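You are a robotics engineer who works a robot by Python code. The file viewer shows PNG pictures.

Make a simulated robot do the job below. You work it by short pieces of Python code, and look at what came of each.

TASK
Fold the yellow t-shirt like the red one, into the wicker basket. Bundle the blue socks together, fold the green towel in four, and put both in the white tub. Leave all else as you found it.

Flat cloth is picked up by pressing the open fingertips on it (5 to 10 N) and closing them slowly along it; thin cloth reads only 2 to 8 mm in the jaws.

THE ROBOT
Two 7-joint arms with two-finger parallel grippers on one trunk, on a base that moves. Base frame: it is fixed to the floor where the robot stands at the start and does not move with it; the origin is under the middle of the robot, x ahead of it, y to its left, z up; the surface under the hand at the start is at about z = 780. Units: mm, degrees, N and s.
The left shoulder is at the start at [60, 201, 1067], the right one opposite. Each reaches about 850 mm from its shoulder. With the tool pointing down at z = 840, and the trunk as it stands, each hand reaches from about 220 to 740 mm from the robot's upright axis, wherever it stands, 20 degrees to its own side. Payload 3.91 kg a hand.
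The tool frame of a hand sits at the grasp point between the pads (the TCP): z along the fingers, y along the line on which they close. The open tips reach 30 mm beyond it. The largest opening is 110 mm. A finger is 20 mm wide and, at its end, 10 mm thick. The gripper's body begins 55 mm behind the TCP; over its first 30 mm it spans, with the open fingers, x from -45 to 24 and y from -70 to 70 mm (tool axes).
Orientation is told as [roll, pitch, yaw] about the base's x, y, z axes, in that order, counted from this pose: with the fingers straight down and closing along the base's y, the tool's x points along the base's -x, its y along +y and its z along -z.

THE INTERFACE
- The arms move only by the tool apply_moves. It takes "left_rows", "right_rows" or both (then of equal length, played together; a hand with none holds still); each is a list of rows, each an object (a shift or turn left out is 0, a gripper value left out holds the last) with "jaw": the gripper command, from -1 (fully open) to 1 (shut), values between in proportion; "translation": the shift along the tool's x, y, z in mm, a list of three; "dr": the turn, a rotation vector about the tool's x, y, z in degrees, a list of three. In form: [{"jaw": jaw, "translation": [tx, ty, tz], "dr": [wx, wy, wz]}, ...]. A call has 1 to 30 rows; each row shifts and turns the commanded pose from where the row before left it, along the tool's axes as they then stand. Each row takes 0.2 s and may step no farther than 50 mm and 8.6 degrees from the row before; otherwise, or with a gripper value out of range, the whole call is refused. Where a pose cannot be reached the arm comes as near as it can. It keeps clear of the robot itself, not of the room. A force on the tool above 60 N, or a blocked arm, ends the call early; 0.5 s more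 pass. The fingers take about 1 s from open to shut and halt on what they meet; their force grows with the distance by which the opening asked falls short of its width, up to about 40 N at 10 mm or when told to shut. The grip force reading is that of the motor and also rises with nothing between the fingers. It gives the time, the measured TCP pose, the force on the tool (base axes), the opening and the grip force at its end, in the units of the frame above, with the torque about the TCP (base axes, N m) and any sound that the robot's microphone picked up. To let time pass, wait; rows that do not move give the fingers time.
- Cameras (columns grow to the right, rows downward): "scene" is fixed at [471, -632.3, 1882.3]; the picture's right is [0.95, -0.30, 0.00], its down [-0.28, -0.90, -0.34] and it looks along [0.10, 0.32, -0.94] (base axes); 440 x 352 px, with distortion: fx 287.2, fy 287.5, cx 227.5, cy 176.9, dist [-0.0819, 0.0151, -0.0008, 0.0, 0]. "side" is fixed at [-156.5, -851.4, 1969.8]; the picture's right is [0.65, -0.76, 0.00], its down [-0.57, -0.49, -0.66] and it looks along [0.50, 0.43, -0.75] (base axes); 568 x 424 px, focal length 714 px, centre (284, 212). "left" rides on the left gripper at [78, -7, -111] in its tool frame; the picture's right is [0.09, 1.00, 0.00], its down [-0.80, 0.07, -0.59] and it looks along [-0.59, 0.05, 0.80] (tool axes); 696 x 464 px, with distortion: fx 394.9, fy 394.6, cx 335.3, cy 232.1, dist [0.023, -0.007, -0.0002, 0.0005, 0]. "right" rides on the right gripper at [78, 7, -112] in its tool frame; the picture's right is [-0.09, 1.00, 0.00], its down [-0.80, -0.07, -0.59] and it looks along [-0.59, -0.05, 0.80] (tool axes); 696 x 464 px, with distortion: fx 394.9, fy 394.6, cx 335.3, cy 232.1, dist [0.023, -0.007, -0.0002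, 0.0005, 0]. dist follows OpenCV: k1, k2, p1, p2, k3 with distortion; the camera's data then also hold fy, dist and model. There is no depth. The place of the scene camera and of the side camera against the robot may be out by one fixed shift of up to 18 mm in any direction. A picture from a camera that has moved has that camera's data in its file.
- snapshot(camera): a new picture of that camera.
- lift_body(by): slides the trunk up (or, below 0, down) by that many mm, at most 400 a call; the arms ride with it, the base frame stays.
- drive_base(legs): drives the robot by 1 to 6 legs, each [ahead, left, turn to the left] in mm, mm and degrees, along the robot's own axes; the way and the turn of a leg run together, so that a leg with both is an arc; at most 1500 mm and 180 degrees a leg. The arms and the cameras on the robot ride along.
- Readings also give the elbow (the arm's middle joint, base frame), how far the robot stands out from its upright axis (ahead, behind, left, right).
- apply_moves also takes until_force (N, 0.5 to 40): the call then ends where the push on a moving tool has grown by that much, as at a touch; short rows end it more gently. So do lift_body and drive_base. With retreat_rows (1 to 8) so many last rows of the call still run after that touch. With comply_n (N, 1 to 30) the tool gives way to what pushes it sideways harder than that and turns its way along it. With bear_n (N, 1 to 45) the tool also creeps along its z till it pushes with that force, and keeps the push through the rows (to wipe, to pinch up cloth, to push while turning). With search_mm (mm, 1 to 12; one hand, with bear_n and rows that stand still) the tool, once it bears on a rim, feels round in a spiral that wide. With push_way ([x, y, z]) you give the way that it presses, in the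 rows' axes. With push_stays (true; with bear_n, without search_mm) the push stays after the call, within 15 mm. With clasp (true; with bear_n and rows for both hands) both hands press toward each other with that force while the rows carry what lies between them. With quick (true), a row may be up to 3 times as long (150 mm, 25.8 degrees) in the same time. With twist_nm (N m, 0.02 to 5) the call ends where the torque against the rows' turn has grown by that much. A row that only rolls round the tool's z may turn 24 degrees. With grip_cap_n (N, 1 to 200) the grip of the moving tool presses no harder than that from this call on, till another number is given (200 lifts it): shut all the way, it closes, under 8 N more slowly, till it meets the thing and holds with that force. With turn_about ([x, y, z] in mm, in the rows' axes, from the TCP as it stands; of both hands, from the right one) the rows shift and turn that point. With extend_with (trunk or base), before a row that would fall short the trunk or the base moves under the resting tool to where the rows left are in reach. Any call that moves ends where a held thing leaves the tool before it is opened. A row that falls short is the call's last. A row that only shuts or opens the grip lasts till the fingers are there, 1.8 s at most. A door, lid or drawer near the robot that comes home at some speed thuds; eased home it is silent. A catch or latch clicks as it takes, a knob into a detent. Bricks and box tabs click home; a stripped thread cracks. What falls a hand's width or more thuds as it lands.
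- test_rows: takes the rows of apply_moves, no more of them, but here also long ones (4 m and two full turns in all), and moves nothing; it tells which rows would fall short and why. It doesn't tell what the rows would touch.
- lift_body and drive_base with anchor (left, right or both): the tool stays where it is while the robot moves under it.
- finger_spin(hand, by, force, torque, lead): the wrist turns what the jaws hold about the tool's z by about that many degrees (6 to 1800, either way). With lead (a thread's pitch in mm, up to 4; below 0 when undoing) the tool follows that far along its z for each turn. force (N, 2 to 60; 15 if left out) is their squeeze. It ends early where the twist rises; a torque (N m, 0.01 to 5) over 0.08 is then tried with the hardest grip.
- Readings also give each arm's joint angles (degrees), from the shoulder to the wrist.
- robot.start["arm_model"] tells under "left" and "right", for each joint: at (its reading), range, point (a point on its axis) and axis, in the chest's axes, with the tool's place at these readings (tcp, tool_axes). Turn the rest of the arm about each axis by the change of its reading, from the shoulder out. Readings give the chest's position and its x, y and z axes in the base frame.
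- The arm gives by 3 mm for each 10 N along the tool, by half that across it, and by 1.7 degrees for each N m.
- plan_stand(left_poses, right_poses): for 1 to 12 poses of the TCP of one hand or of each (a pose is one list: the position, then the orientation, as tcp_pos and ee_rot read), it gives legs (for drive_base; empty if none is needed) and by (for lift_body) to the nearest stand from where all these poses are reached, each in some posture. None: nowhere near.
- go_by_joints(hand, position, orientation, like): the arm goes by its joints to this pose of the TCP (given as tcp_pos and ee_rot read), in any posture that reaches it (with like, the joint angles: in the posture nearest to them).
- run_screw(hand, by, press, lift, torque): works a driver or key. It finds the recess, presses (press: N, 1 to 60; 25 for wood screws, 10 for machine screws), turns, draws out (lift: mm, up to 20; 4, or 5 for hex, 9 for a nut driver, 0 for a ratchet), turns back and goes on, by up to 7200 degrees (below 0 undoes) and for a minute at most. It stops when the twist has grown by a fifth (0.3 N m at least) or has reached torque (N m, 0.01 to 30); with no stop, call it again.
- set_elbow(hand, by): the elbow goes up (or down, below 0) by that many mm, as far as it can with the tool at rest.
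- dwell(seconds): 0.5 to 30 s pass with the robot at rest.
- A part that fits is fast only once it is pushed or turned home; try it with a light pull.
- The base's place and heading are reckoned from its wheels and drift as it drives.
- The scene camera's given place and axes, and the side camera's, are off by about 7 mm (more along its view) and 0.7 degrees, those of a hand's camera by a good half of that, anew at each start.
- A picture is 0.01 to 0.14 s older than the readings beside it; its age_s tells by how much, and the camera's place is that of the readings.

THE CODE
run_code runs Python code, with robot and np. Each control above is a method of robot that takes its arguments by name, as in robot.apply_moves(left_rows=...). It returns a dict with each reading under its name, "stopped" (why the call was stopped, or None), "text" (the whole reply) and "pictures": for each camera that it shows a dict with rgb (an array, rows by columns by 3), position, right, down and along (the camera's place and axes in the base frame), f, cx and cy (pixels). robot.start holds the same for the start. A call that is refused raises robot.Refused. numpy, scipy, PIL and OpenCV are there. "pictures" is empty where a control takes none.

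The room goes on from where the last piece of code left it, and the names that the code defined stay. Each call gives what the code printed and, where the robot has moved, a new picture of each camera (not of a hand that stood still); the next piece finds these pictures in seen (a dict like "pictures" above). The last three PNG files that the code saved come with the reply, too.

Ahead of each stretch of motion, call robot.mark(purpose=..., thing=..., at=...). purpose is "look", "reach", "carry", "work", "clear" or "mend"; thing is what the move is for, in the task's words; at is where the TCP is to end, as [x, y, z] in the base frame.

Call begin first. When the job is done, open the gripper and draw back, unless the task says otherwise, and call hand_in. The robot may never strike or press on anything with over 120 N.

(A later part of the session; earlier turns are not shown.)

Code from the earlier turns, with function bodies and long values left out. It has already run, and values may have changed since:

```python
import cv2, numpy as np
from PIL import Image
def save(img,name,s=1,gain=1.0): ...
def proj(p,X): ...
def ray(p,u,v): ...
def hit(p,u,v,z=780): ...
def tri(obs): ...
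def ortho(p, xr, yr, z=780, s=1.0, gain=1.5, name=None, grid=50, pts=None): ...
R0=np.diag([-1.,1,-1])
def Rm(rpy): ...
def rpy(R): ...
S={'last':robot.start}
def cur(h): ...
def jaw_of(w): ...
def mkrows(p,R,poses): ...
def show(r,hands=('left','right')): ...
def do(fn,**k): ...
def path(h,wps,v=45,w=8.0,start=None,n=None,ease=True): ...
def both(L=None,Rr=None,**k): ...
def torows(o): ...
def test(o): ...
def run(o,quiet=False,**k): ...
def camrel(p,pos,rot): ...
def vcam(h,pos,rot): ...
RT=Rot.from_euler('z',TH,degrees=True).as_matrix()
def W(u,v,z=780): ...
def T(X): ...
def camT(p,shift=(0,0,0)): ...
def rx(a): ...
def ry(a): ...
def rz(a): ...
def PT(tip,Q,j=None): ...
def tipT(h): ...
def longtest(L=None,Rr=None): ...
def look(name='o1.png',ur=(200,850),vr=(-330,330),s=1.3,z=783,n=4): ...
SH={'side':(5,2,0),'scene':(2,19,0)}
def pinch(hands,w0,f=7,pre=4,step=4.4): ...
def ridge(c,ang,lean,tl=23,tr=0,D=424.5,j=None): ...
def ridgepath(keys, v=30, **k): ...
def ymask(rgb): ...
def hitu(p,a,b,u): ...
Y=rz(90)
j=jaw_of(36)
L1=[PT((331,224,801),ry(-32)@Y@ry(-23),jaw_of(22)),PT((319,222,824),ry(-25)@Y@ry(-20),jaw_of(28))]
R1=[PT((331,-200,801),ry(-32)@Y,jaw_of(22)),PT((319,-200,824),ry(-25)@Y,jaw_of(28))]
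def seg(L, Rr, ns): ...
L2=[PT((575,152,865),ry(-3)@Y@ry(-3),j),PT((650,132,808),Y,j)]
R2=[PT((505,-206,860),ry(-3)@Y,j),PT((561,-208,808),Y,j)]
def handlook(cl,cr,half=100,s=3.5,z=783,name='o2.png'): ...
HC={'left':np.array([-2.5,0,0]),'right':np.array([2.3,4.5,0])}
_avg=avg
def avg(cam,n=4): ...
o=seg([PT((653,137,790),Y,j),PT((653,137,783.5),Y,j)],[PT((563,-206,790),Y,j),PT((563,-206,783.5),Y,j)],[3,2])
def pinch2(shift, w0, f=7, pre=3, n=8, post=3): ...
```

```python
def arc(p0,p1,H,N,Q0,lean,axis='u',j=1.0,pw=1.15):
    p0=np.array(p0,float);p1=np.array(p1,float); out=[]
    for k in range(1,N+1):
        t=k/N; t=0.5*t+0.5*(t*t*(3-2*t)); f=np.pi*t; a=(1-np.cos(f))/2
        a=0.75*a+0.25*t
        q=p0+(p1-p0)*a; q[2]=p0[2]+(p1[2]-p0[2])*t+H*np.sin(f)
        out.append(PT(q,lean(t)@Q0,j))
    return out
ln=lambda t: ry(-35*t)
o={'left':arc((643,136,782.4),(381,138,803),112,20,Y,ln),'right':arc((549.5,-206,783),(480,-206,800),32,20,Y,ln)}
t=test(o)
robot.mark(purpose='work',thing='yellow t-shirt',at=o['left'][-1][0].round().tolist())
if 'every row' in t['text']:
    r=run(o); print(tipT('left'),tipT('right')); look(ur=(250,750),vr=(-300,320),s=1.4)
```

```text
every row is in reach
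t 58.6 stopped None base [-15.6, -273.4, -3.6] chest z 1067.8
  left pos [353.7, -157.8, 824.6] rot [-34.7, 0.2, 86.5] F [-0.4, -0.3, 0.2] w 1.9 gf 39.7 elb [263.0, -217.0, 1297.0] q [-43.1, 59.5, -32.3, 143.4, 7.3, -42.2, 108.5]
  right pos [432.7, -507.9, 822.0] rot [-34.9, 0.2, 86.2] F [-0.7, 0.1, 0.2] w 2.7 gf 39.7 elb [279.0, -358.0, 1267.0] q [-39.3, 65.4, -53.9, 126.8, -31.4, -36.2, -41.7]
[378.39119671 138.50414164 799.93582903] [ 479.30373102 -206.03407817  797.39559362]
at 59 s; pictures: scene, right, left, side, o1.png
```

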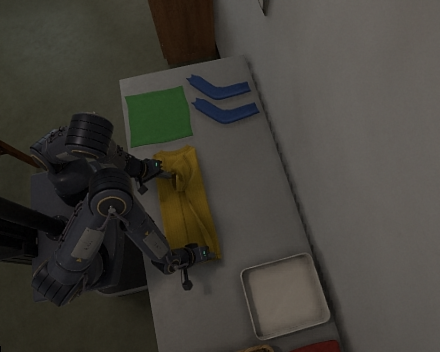

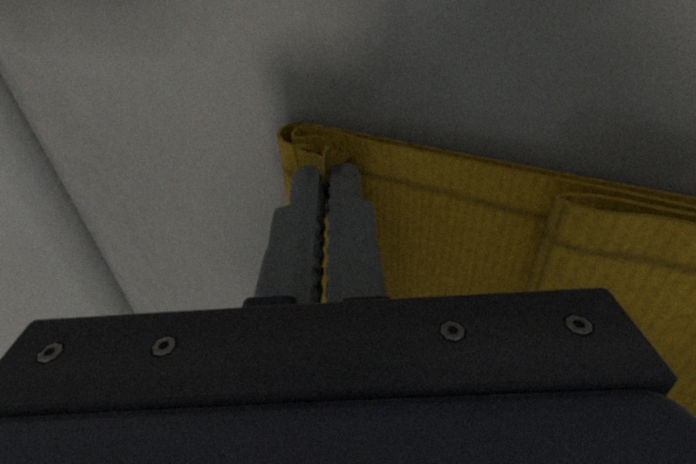

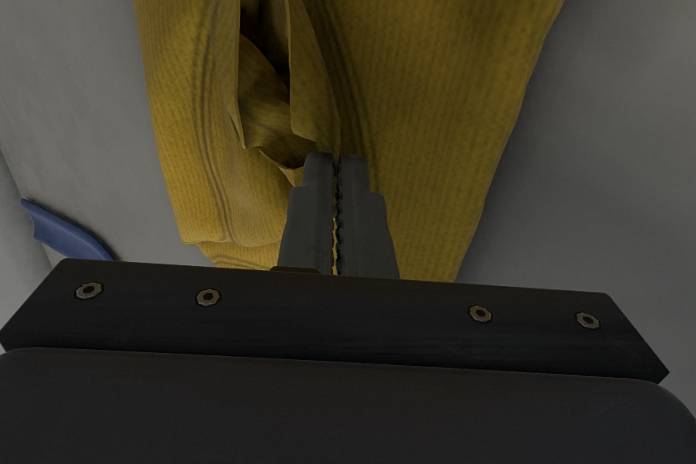

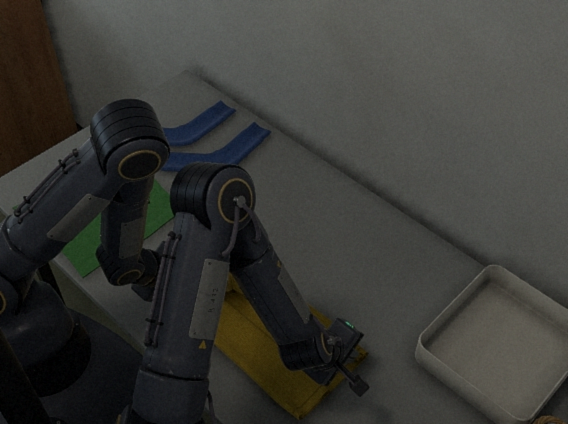

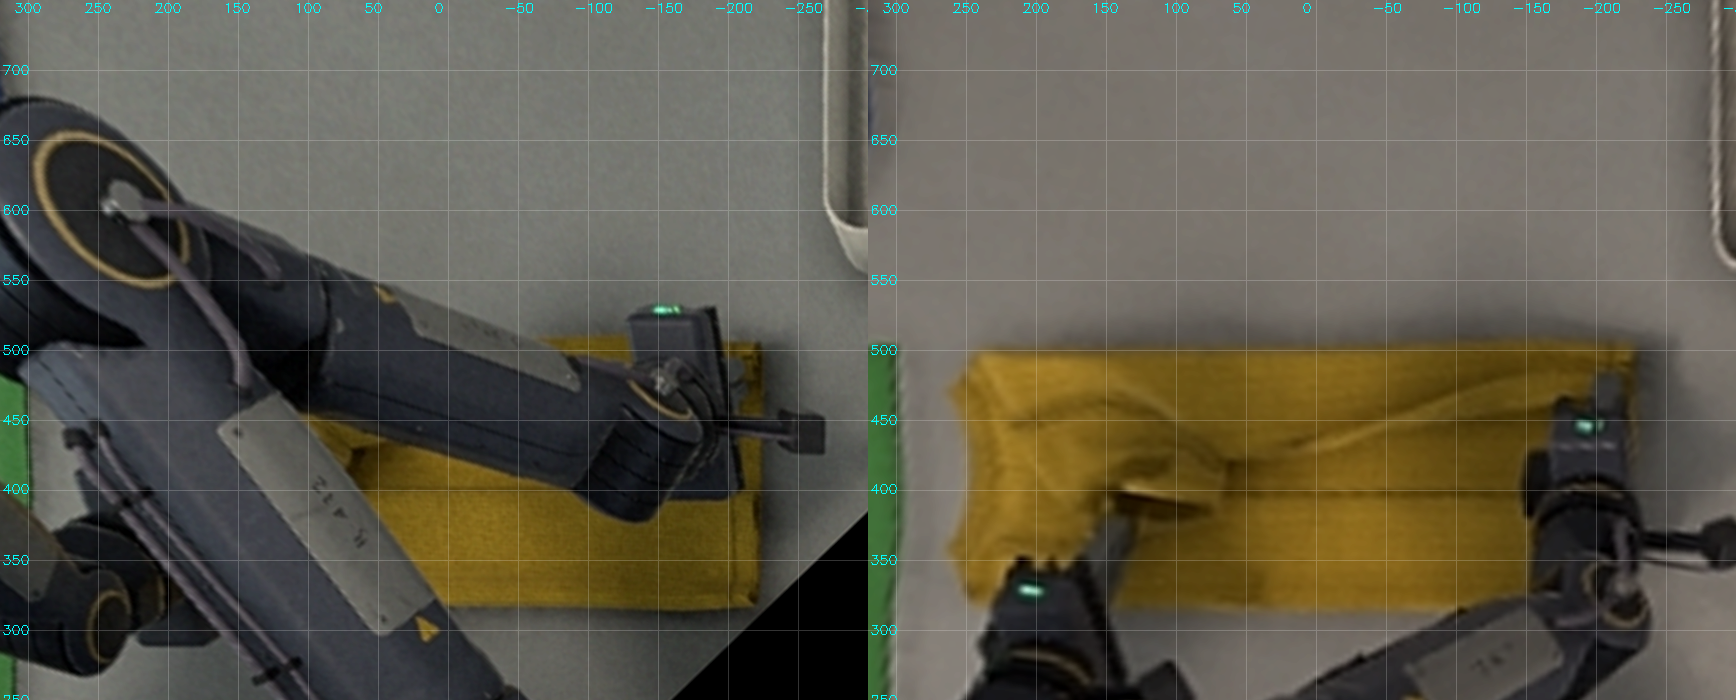

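```python
L=[PT((374,138,803),ry(-32)@Y,jaw_of(18)),PT((345,138,804),ry(-22)@Y,jaw_of(24)),PT((335,140,825),ry(-14)@Y,jaw_of(30)),PT((350,150,885),ry(-5)@Y,jaw_of(40))]
Rr=[PT((476,-206,801),ry(-32)@Y,jaw_of(18)),PT((445,-206,801),ry(-22)@Y,jaw_of(24)),PT((425,-206,820),ry(-14)@Y,jaw_of(30)),PT((390,-225,880),ry(-5)@Y,jaw_of(40))]
o=seg(L,Rr,[4,4,2,3]); t=test(o)
robot.mark(purpose='clear',thing='yellow t-shirt',at=L[-1][0].round().tolist())
if 'every row' in t['text']:
    r=run(o); look(ur=(250,600),vr=(-300,320),s=1.4); handlook((420,160),(420,-150),half=130,s=2.8,z=788)
```

```text
every row is in reach
t 62.1 stopped None base [-15.6, -273.4, -3.6] chest z 1067.8
  left pos [341.2, -145.3, 915.4] rot [-4.9, -0.2, 86.4] F [-0.3, -0.1, -0.3] w 40.3 gf 0.1 elb [164.0, -111.0, 1387.0] q [-51.7, 30.8, -44.5, 129.7, 0.5, 26.3, 100.4]
  right pos [355.8, -522.6, 909.1] rot [-5.3, -0.3, 86.8] F [-0.1, -0.2, 0.0] w 40.3 gf 0.0 elb [156.0, -604.0, 1356.0] q [5.3, 22.9, 4.5, 123.4, -40.1, 34.3, -58.9]
at 62 s; pictures: scene, right, left, side, o1.png, o2.png
```

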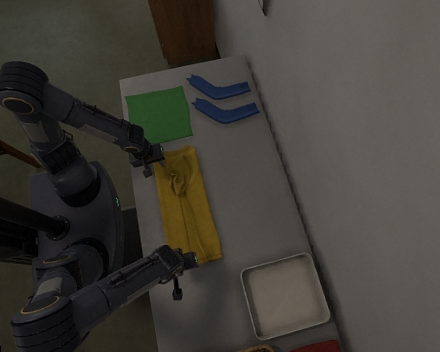

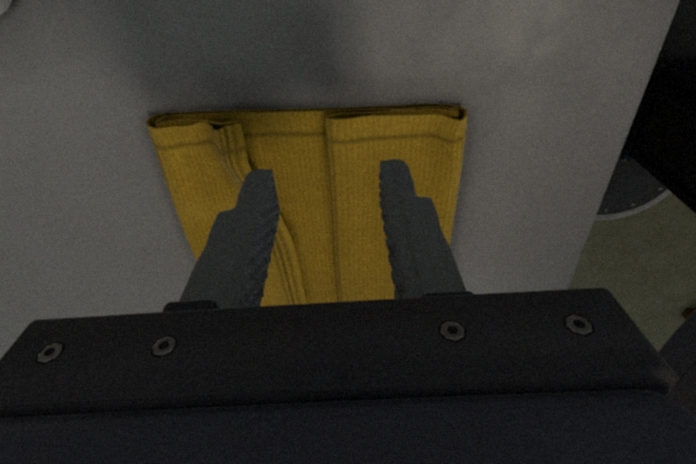

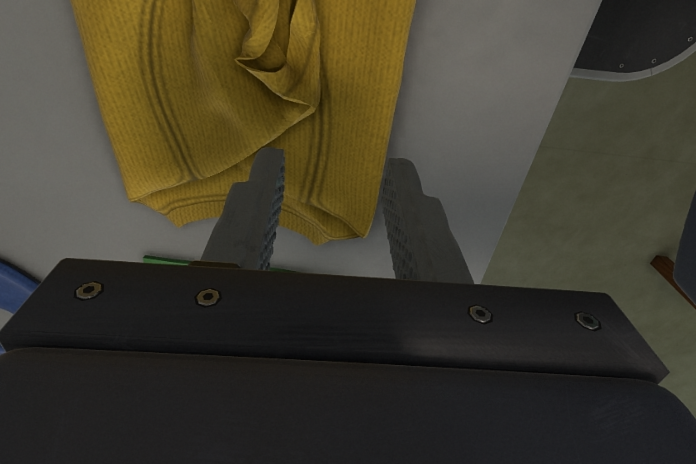

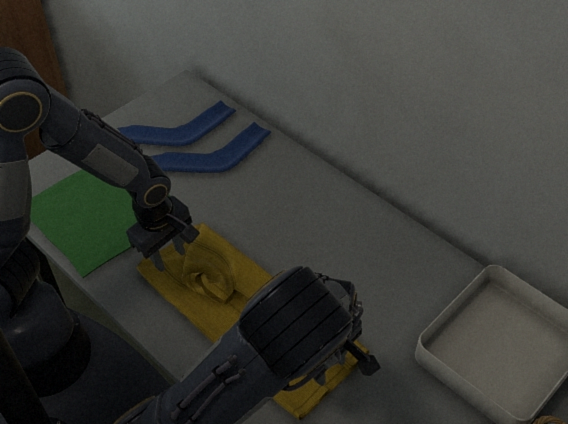

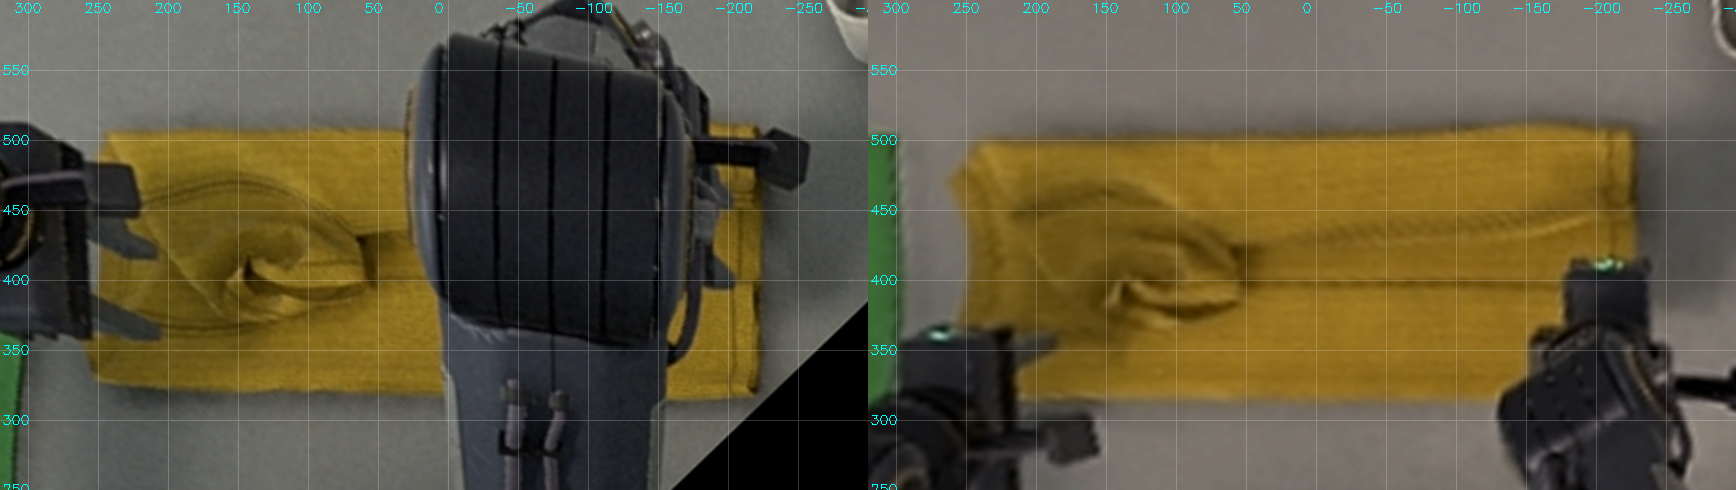

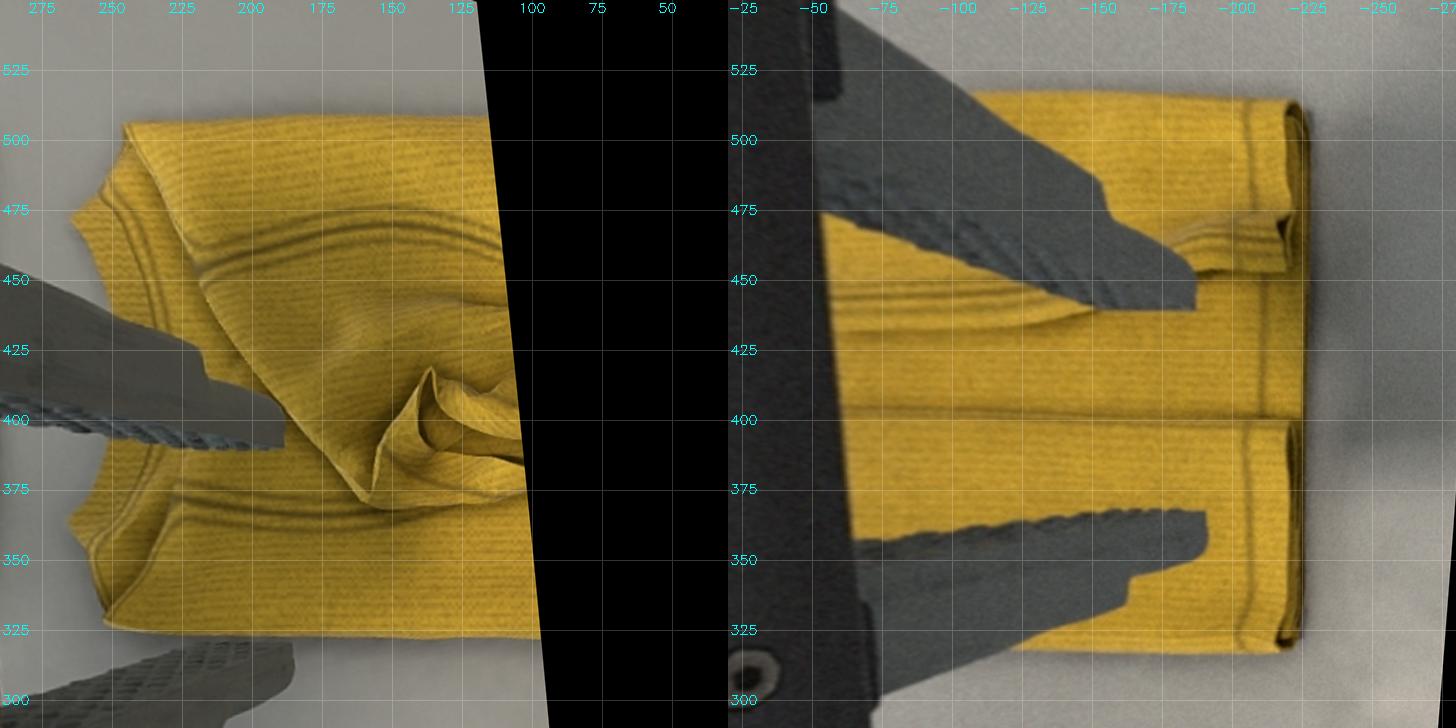

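```python
sd=avg('side',10); sc=avg('scene',10); pl=S['im_left']
a=cv2.resize(np.clip(sd['rgb'][225:325,150:270]*2.3,0,255).astype(np.uint8),None,fx=7,fy=7,interpolation=cv2.INTER_CUBIC)
b=cv2.resize(np.clip(pl['rgb'][0:175,170:370]*1.7,0,255).astype(np.uint8),None,fx=4,fy=4,interpolation=cv2.INTER_CUBIC)
Image.fromarray(np.hstack([a,b])).save('c.png')
for z in (785,795,805,815):
    print(z,[ (hit(camT(pl),u,v,z).round(0)[:2].tolist(), proj(camT(sd,SH['side']),hit(camT(pl),u,v,z)).round(1).tolist()) for u,v in ((237,60),(318,110),(273,14))])
```

```text
785 [([419.0, 137.0], [205.3, 272.3]), ([369.0, 161.0], [179.3, 279.9]), ([397.0, 111.0], [206.0, 285.7])]
795 [([415.0, 135.0], [204.6, 271.0]), ([368.0, 157.0], [179.6, 278.3]), ([395.0, 110.0], [205.3, 283.9])]
805 [([412.0, 132.0], [204.0, 269.6]), ([367.0, 154.0], [179.8, 276.7]), ([393.0, 108.0], [204.6, 282.1])]
815 [([409.0, 129.0], [203.3, 268.3]), ([366.0, 150.0], [180.1, 275.0]), ([390.0, 107.0], [203.9, 280.2])]
at 62 s; pictures: c.png
```

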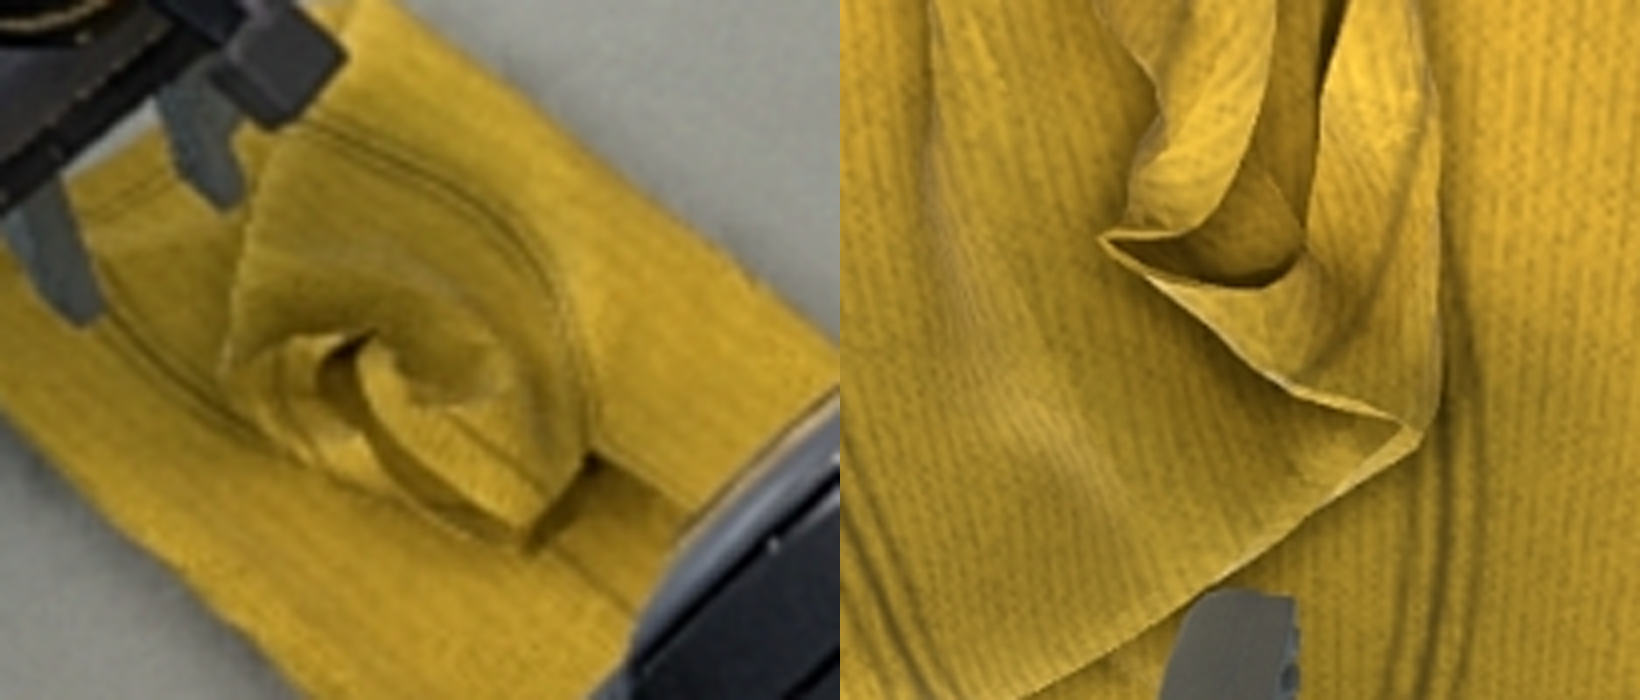

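```python
j=jaw_of(12)
L=[PT((440,124,835),ry(-3)@Y,j),PT((447,122,799),ry(-3)@Y,j),PT((400,128,796),ry(-3)@Y,j),PT((345,138,795),ry(-3)@Y,j),PT((335,120,860),ry(-3)@Y,jaw_of(30))]
o=seg(L,None,[4,3,4,4,3]); t=test(o)
robot.mark(purpose='work',thing='yellow t-shirt sleeve',at=L[3][0].round().tolist())
if 'every row' in t['text']:
    r=run(o); look(ur=(250,600),vr=(-300,320),s=1.4)
    save(avg('left',3)['rgb'][:280],'c.png',2,1.6)
```

```text
every row is in reach
t 66.3 stopped None base [-15.6, -273.4, -3.6] chest z 1066.9
  left pos [323.7, -175.1, 889.6] rot [-3.3, 0.0, 86.4] F [-0.2, 0.0, -0.3] w 30.0 gf 0.1 elb [179.0, -140.0, 1376.0] q [-51.8, 36.7, -39.1, 130.8, 5.4, 22.3, 102.4]
at 66 s; pictures: scene, left, side, o1.png, c.png
```

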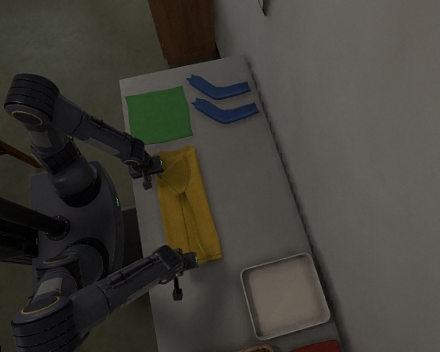

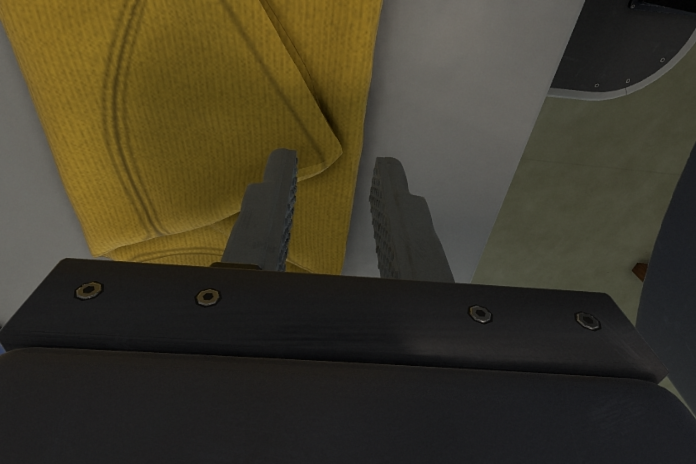

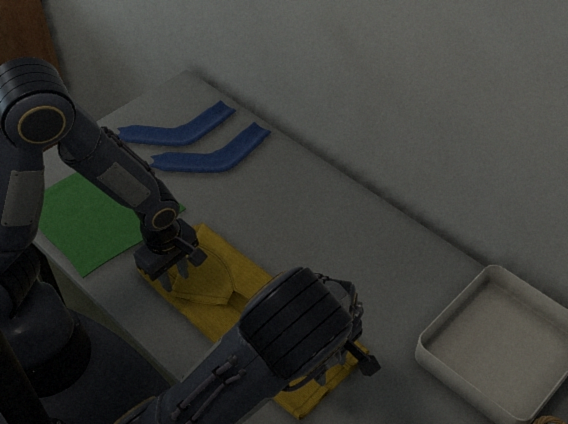

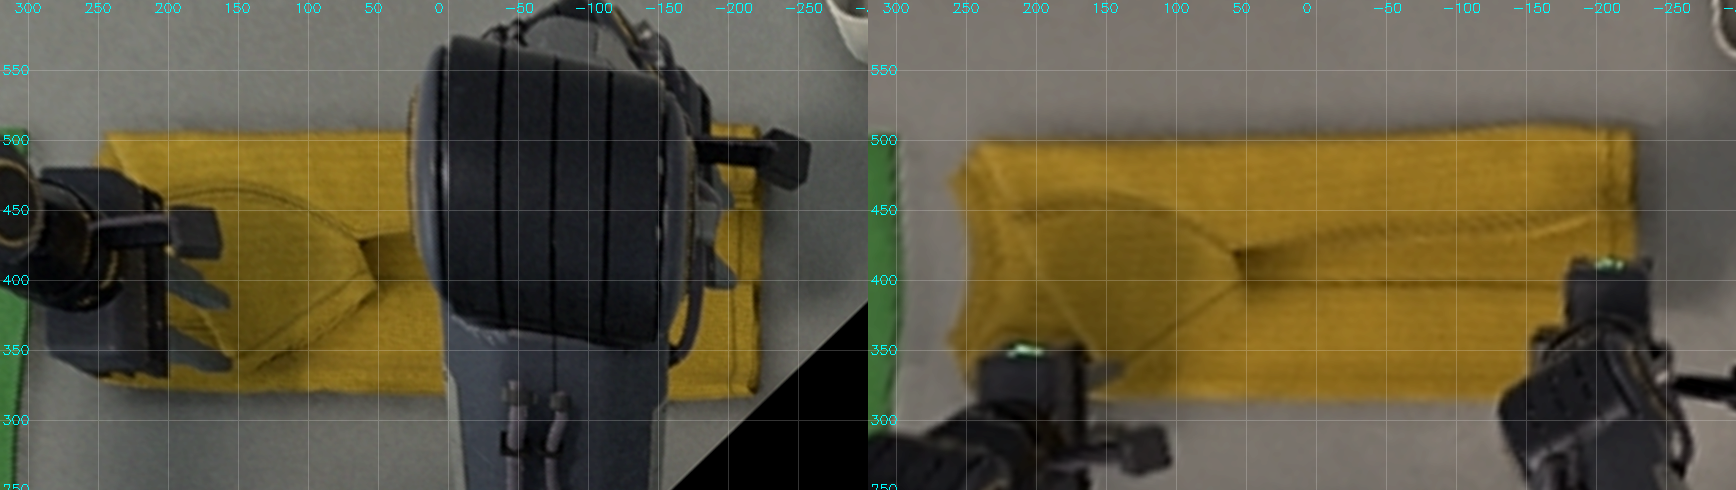

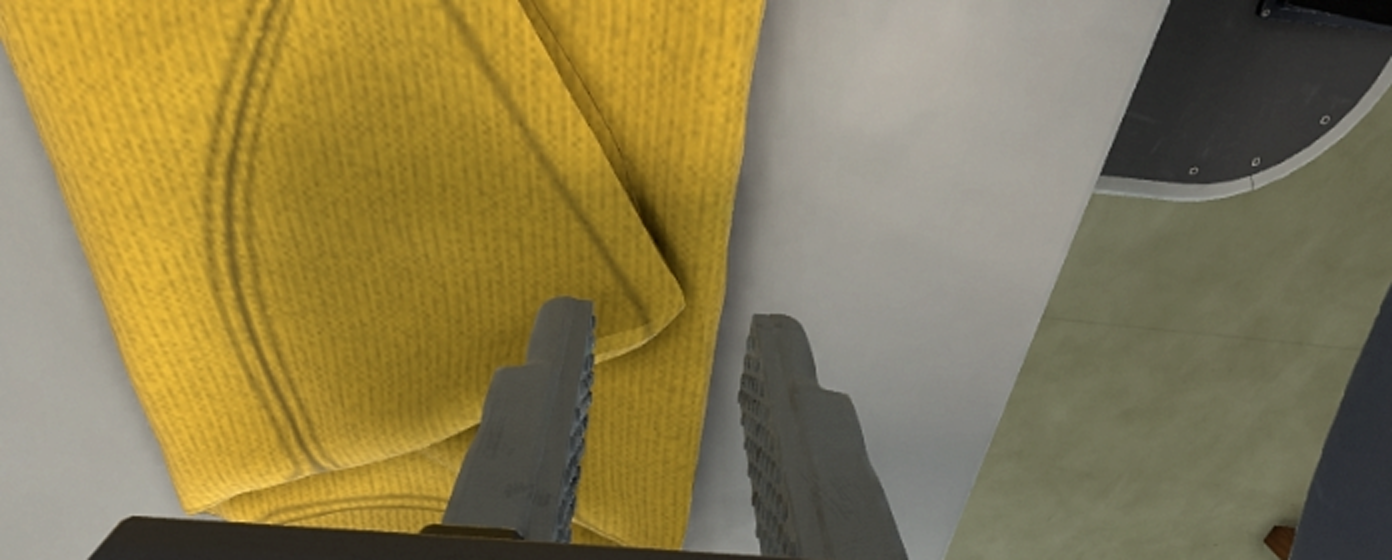

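```python
j=jaw_of(44)
for tl,tr,uL,uR in ((0,-10,492,340),(5,-10,492,340),(0,-15,492,340),(5,-5,492,340)):
    QL=ry(tl);QR=ry(tr)
    print(tl,tr)
    pts=[(-195,815,0),(-195,785,0),(-120,930,8),(0,1000,17),(110,930,27),(180,810,35)]
    longtest([PT((480,0,890),rz(45))]+[PT((uL,v,z),rx(-a)@QL) for v,z,a in pts],[PT((345,-210,870),rz(40)@QR)]+[PT((uR,v,z),rx(-a)@QR) for v,z,a in pts])
print((rx(-35)@R0)[:,2])
```

```text
0 -10
every row is in reach
5 -10
every row is in reach
0 -15
left hand would fall short: row 7 (row 7: the arm would meet the other arm; short by 13.0 mm and 1.0 degrees; another posture of the arm reaches the last pose; with extend_with the robot looks for a place from which the rows are in reach)
5 -5
every row is in reach
[ 0.         -0.57357644 -0.81915204]
at 66 s; pictures: scene, side
```

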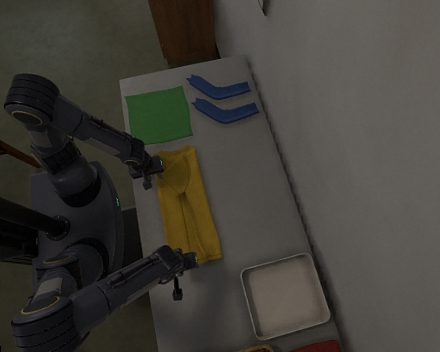

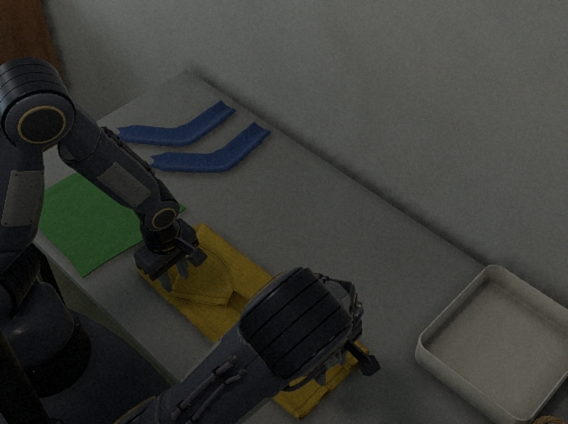

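```python
QL=ry(5);QR=ry(-6)
L=[PT((470,-10,880),rz(42),j),PT((494,-150,850),rz(6)@QL,j),PT((492,-194,812),QL,j)]
Rr=[PT((350,-215,865),rz(40)@QR,j),PT((338,-198,835),rz(3)@QR,j),PT((340,-194,812),QR,j)]
o=seg(L,Rr,[7,6,3]); t=test(o)
robot.mark(purpose='reach',thing='yellow t-shirt hem',at=PT((492,-194,786),QL)[0].round().tolist())
if 'every row' in t['text']:
    r=run(o); handlook((500,-190),(350,-190),half=80,s=4.5,z=788); print(tipT('left'),tipT('right'))
```

```text
every row is in reach
t 70.5 stopped None base [-15.6, -273.4, -3.6] chest z 1067.0
  left pos [465.6, -498.8, 842.6] rot [0.0, 5.2, -3.7] F [-0.4, 0.2, -0.3] w 44.1 gf 0.2 elb [298.0, -284.0, 1182.0] q [-41.1, 83.0, -5.3, 45.8, -7.1, 68.2, 44.1]
  right pos [308.4, -488.6, 841.9] rot [0.0, -5.6, -3.7] F [0.2, 0.1, 0.1] w 43.3 gf 0.1 elb [216.0, -505.0, 1350.0] q [-24.2, 36.6, -27.5, 134.2, -30.9, 8.3, 31.8]
[ 491.68447156 -194.73568108  812.72346804] [ 339.80066235 -194.43633306  812.043178  ]
at 71 s; pictures: scene, right, left, side, o2.png
```

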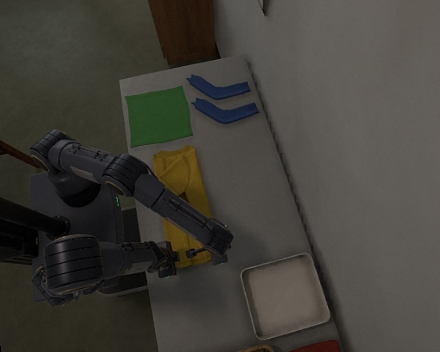

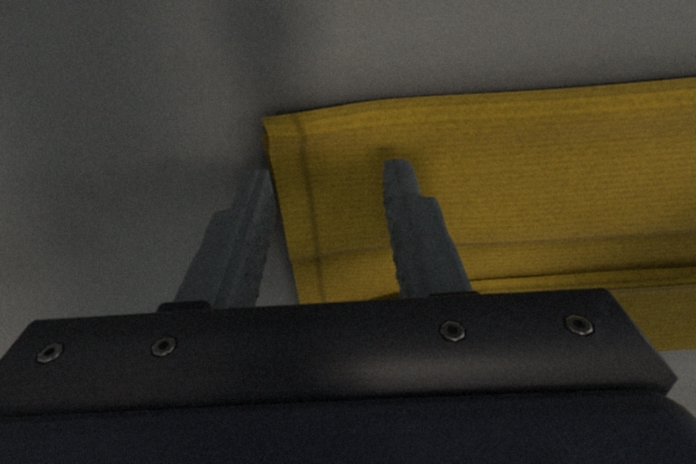

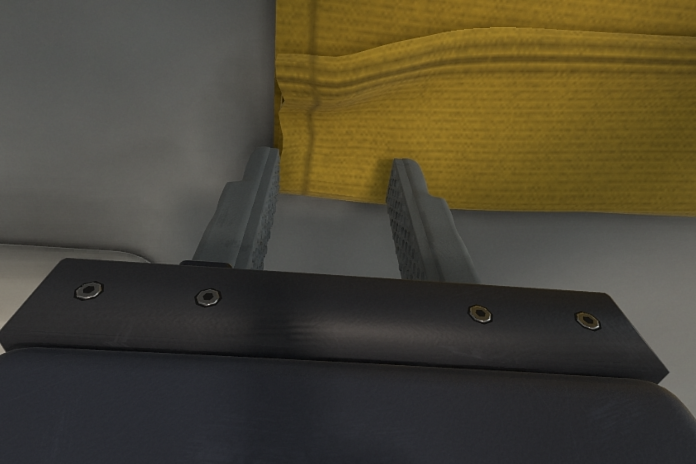

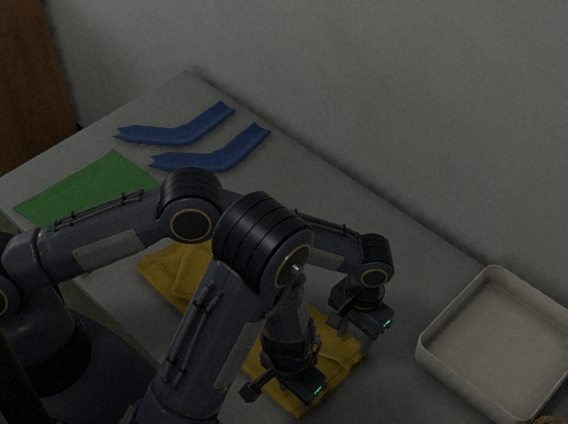

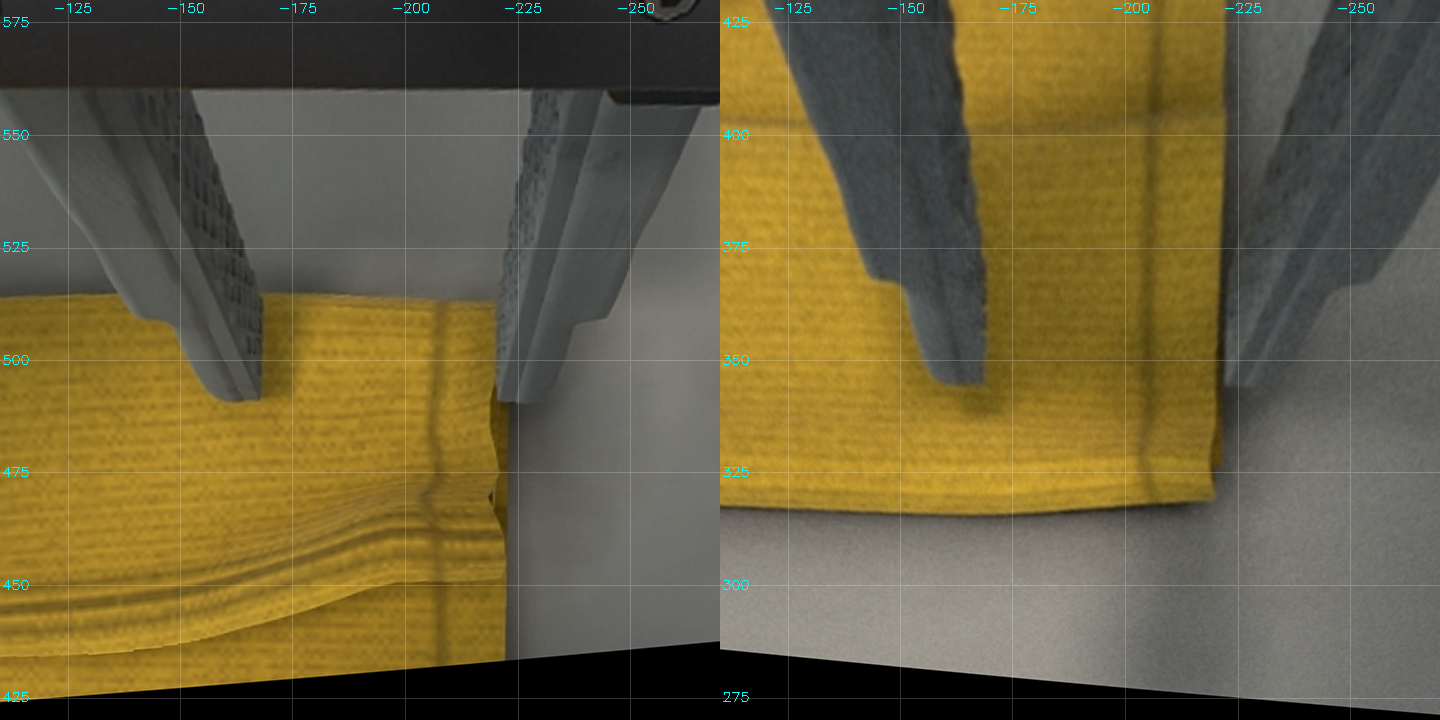

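```python
o=seg([PT((492,-189,795),QL,j),PT((492,-189,787),QL,j)],[PT((340,-188.5,795),QR,j),PT((340,-188.5,787),QR,j)],[2,2])
r=run(o)
r=pinch2({'left':(0,0,0),'right':(0,0,0)},44,f=8,pre=3,n=12)
look(ur=(250,600),vr=(-300,320),s=1.4)
```

```text
t 71.8 stopped None base [-15.6, -273.4, -3.6] chest z 1067.0
  left pos [466.6, -492.7, 817.2] rot [0.0, 5.2, -3.7] F [-0.4, -0.4, 0.4] w 44.1 gf 0.1 elb [303.0, -285.0, 1170.0] q [-40.1, 84.8, -5.5, 46.8, -7.3, 65.3, 43.6]
  right pos [309.0, -482.7, 817.0] rot [-0.1, -6.1, -3.7] F [0.0, -0.4, 1.0] w 43.3 gf 0.2 elb [244.0, -481.0, 1331.0] q [-25.3, 43.7, -29.2, 133.7, -30.2, 1.7, 33.3]
t 81.1 stopped None base [-15.6, -273.4, -3.6] chest z 1067.1
  left pos [466.8, -494.0, 814.8] rot [-0.6, 4.7, -3.5] F [-0.8, -0.1, 8.7] w 5.3 gf 8.3 elb [303.0, -285.0, 1170.0] q [-40.1, 84.9, -5.5, 47.1, -7.3, 64.2, 43.8]
  right pos [309.5, -482.0, 814.9] rot [-0.2, -6.0, -3.8] F [-0.2, 0.3, 8.4] w 7.2 gf 16.9 elb [247.0, -480.0, 1329.0] q [-25.2, 44.3, -29.1, 133.4, -29.9, 1.6, 33.3]
[array([ 492.8, -190.2,  784.9]), array([ 340.7, -187.9,  785.1])]
at 81 s; pictures: scene, right, left, side, o1.png
```

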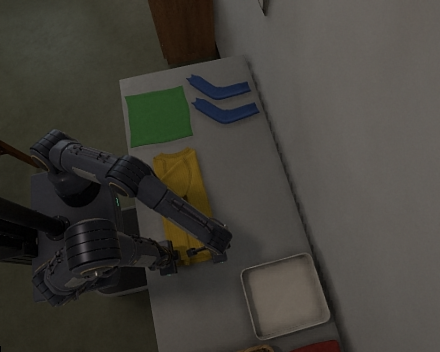

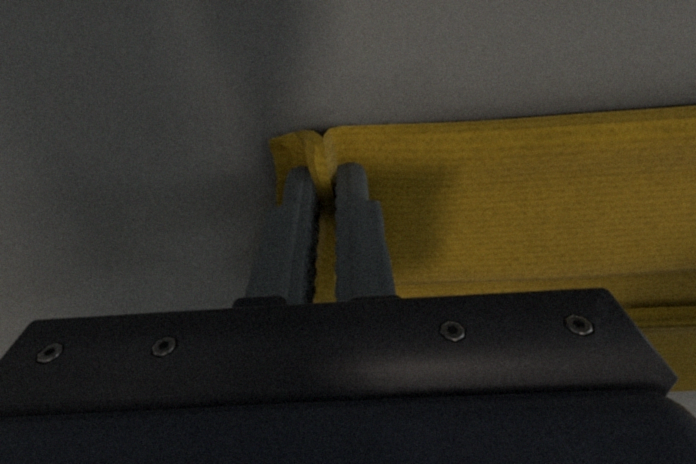

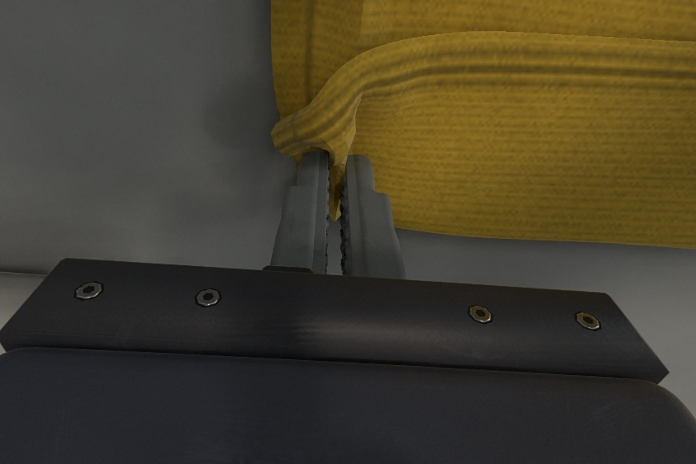

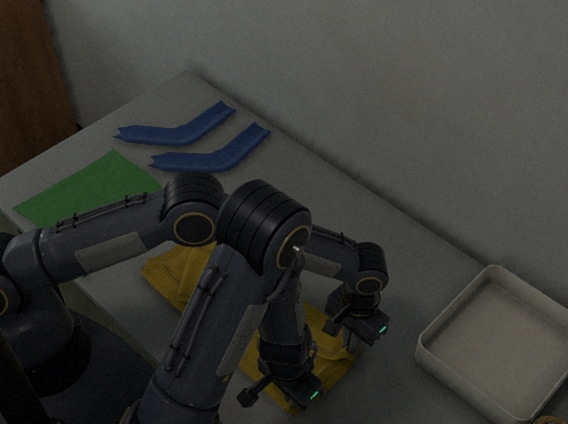

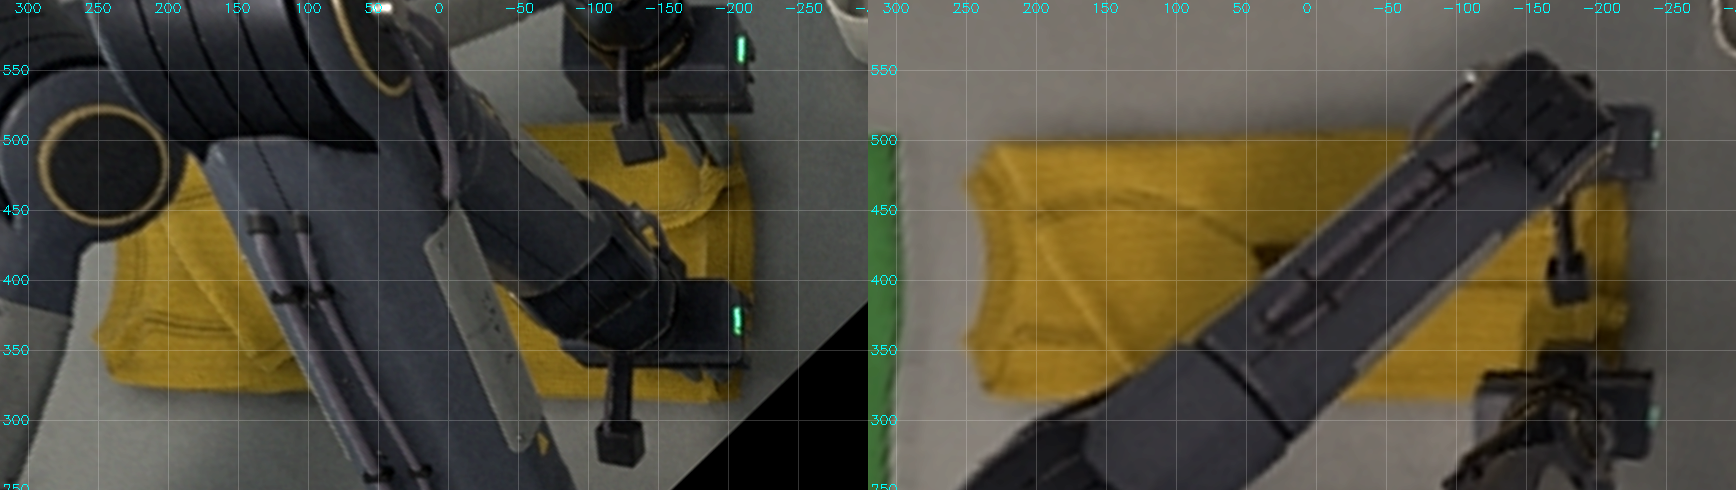

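```python
ln=lambda t: rx(-33*t)
o={'left':arc((492.8,-190,785),(489,187,808),160,26,QL,ln),'right':arc((340.7,-188,785),(337,188,808),160,26,QR,ln)}
t=test(o)
robot.mark(purpose='work',thing='yellow t-shirt',at=o['left'][-1][0].round().tolist())
if 'every row' in t['text']:
    r=run(o); print(tipT('left'),tipT('right')); look(ur=(250,600),vr=(-200,320),s=1.6,z=795)
```

```text
every row is in reach
t 87.4 stopped None base [-15.6, -273.4, -3.6] chest z 1067.0
  left pos [488.7, -100.1, 831.7] rot [-32.8, 4.3, -6.5] F [-0.4, -0.3, 0.4] w 4.6 gf 4.7 elb [314.0, 64.0, 1239.0] q [19.5, 50.5, 5.6, 88.7, 8.2, 49.6, -22.1]
  right pos [329.7, -90.8, 831.8] rot [-33.1, -5.2, -0.3] F [-0.3, 0.1, 0.5] w 4.9 gf 39.9 elb [168.0, -191.0, 1184.0] q [-69.9, 88.6, -16.6, 56.0, -11.3, 81.5, 65.8]
[489.71276673 188.48851478 806.55398438] [336.37011666 187.69647008 806.77186999]
at 90 s; pictures: scene, right, left, side, o1.png
```

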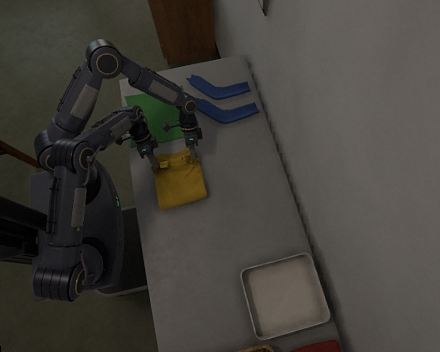

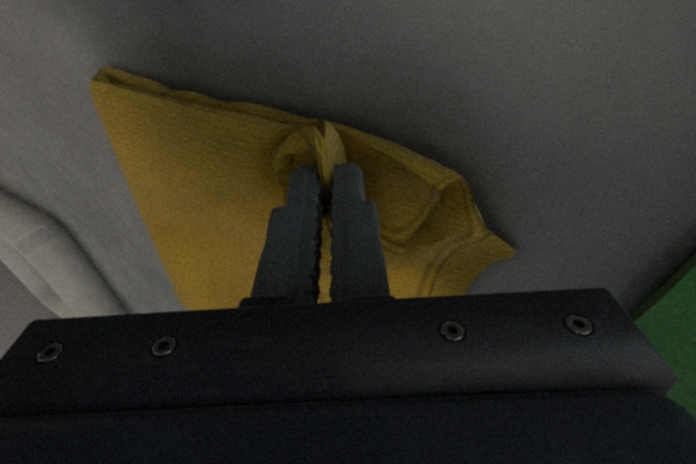

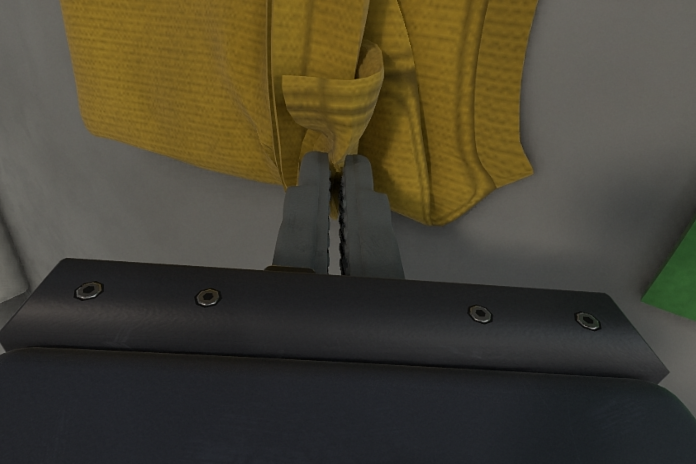

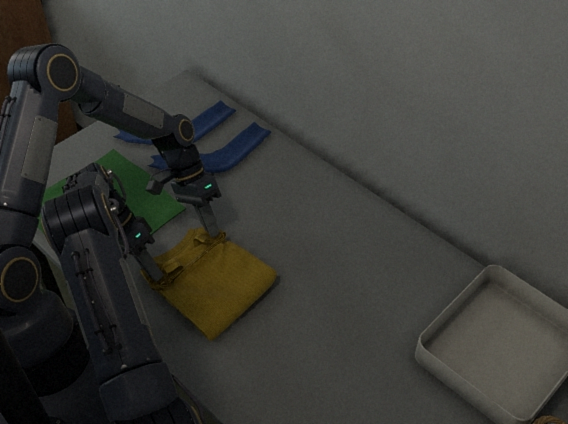

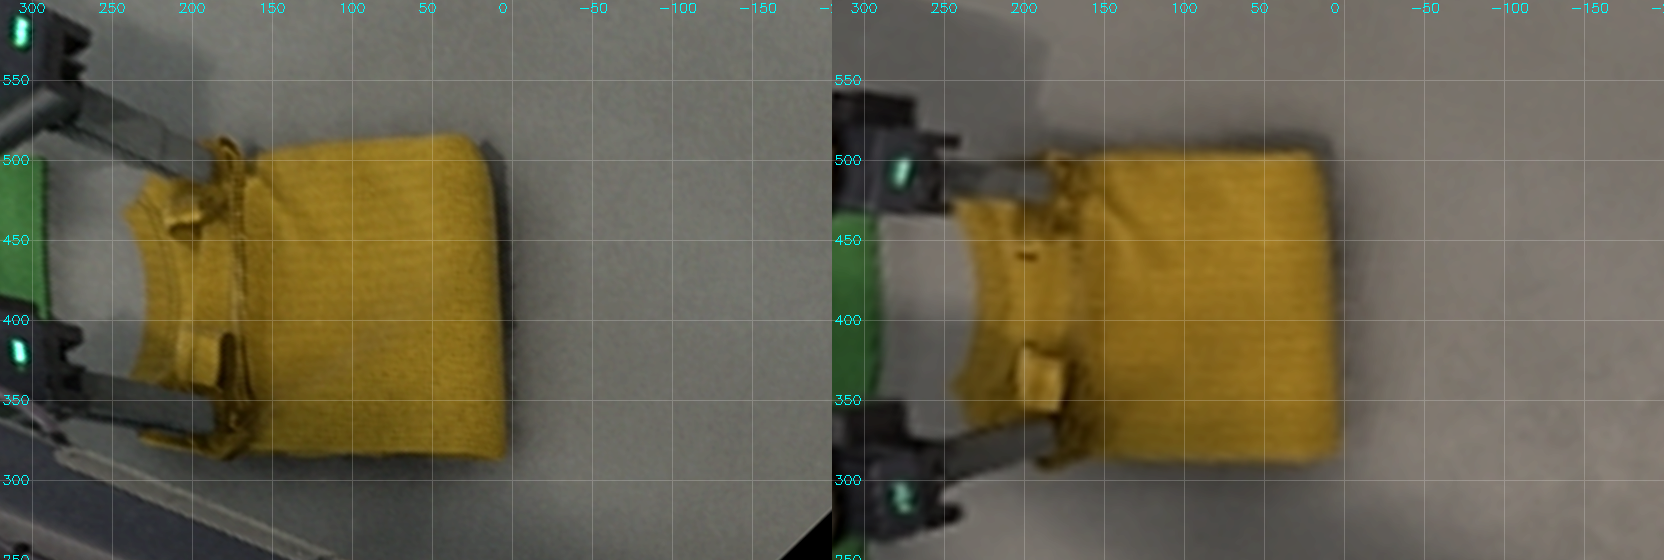

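```python
def two(pts,uL,uR): return [PT((uL,v,z),rx(-a)@QL,jaw_of(w)) for v,z,a,w in pts],[PT((uR,v,z),rx(-a)@QR,jaw_of(w)) for v,z,a,w in pts]
L,Rr=two([(191,811,31,20),(212,820,24,24),(205,850,15,24)],489,337)
o=seg(L,Rr,[4,3,3]); t=test(o)
robot.mark(purpose='clear',thing='yellow t-shirt',at=L[-1][0].round().tolist())
if 'every row' in t['text']:
    r=run(o); look(ur=(270,560),vr=(-40,300),s=2.5,z=797,n=6)
```

```text
every row is in reach
t 94.5 stopped None base [-15.6, -273.4, -3.6] chest z 1066.9
  left pos [487.7, -92.2, 878.5] rot [-15.1, 4.7, -4.9] F [-0.2, -0.1, -0.4] w 24.3 gf 0.1 elb [291.0, 8.0, 1298.0] q [3.4, 42.3, -5.3, 92.6, -2.7, 49.4, -5.4]
  right pos [331.2, -82.1, 879.3] rot [-15.1, -5.5, -1.9] F [-0.3, -0.2, 0.2] w 22.8 gf 0.1 elb [166.0, -236.0, 1261.0] q [-68.7, 73.4, -14.2, 71.4, -8.7, 64.3, 64.8]
at 94 s; pictures: scene, right, left, side, o1.png
```

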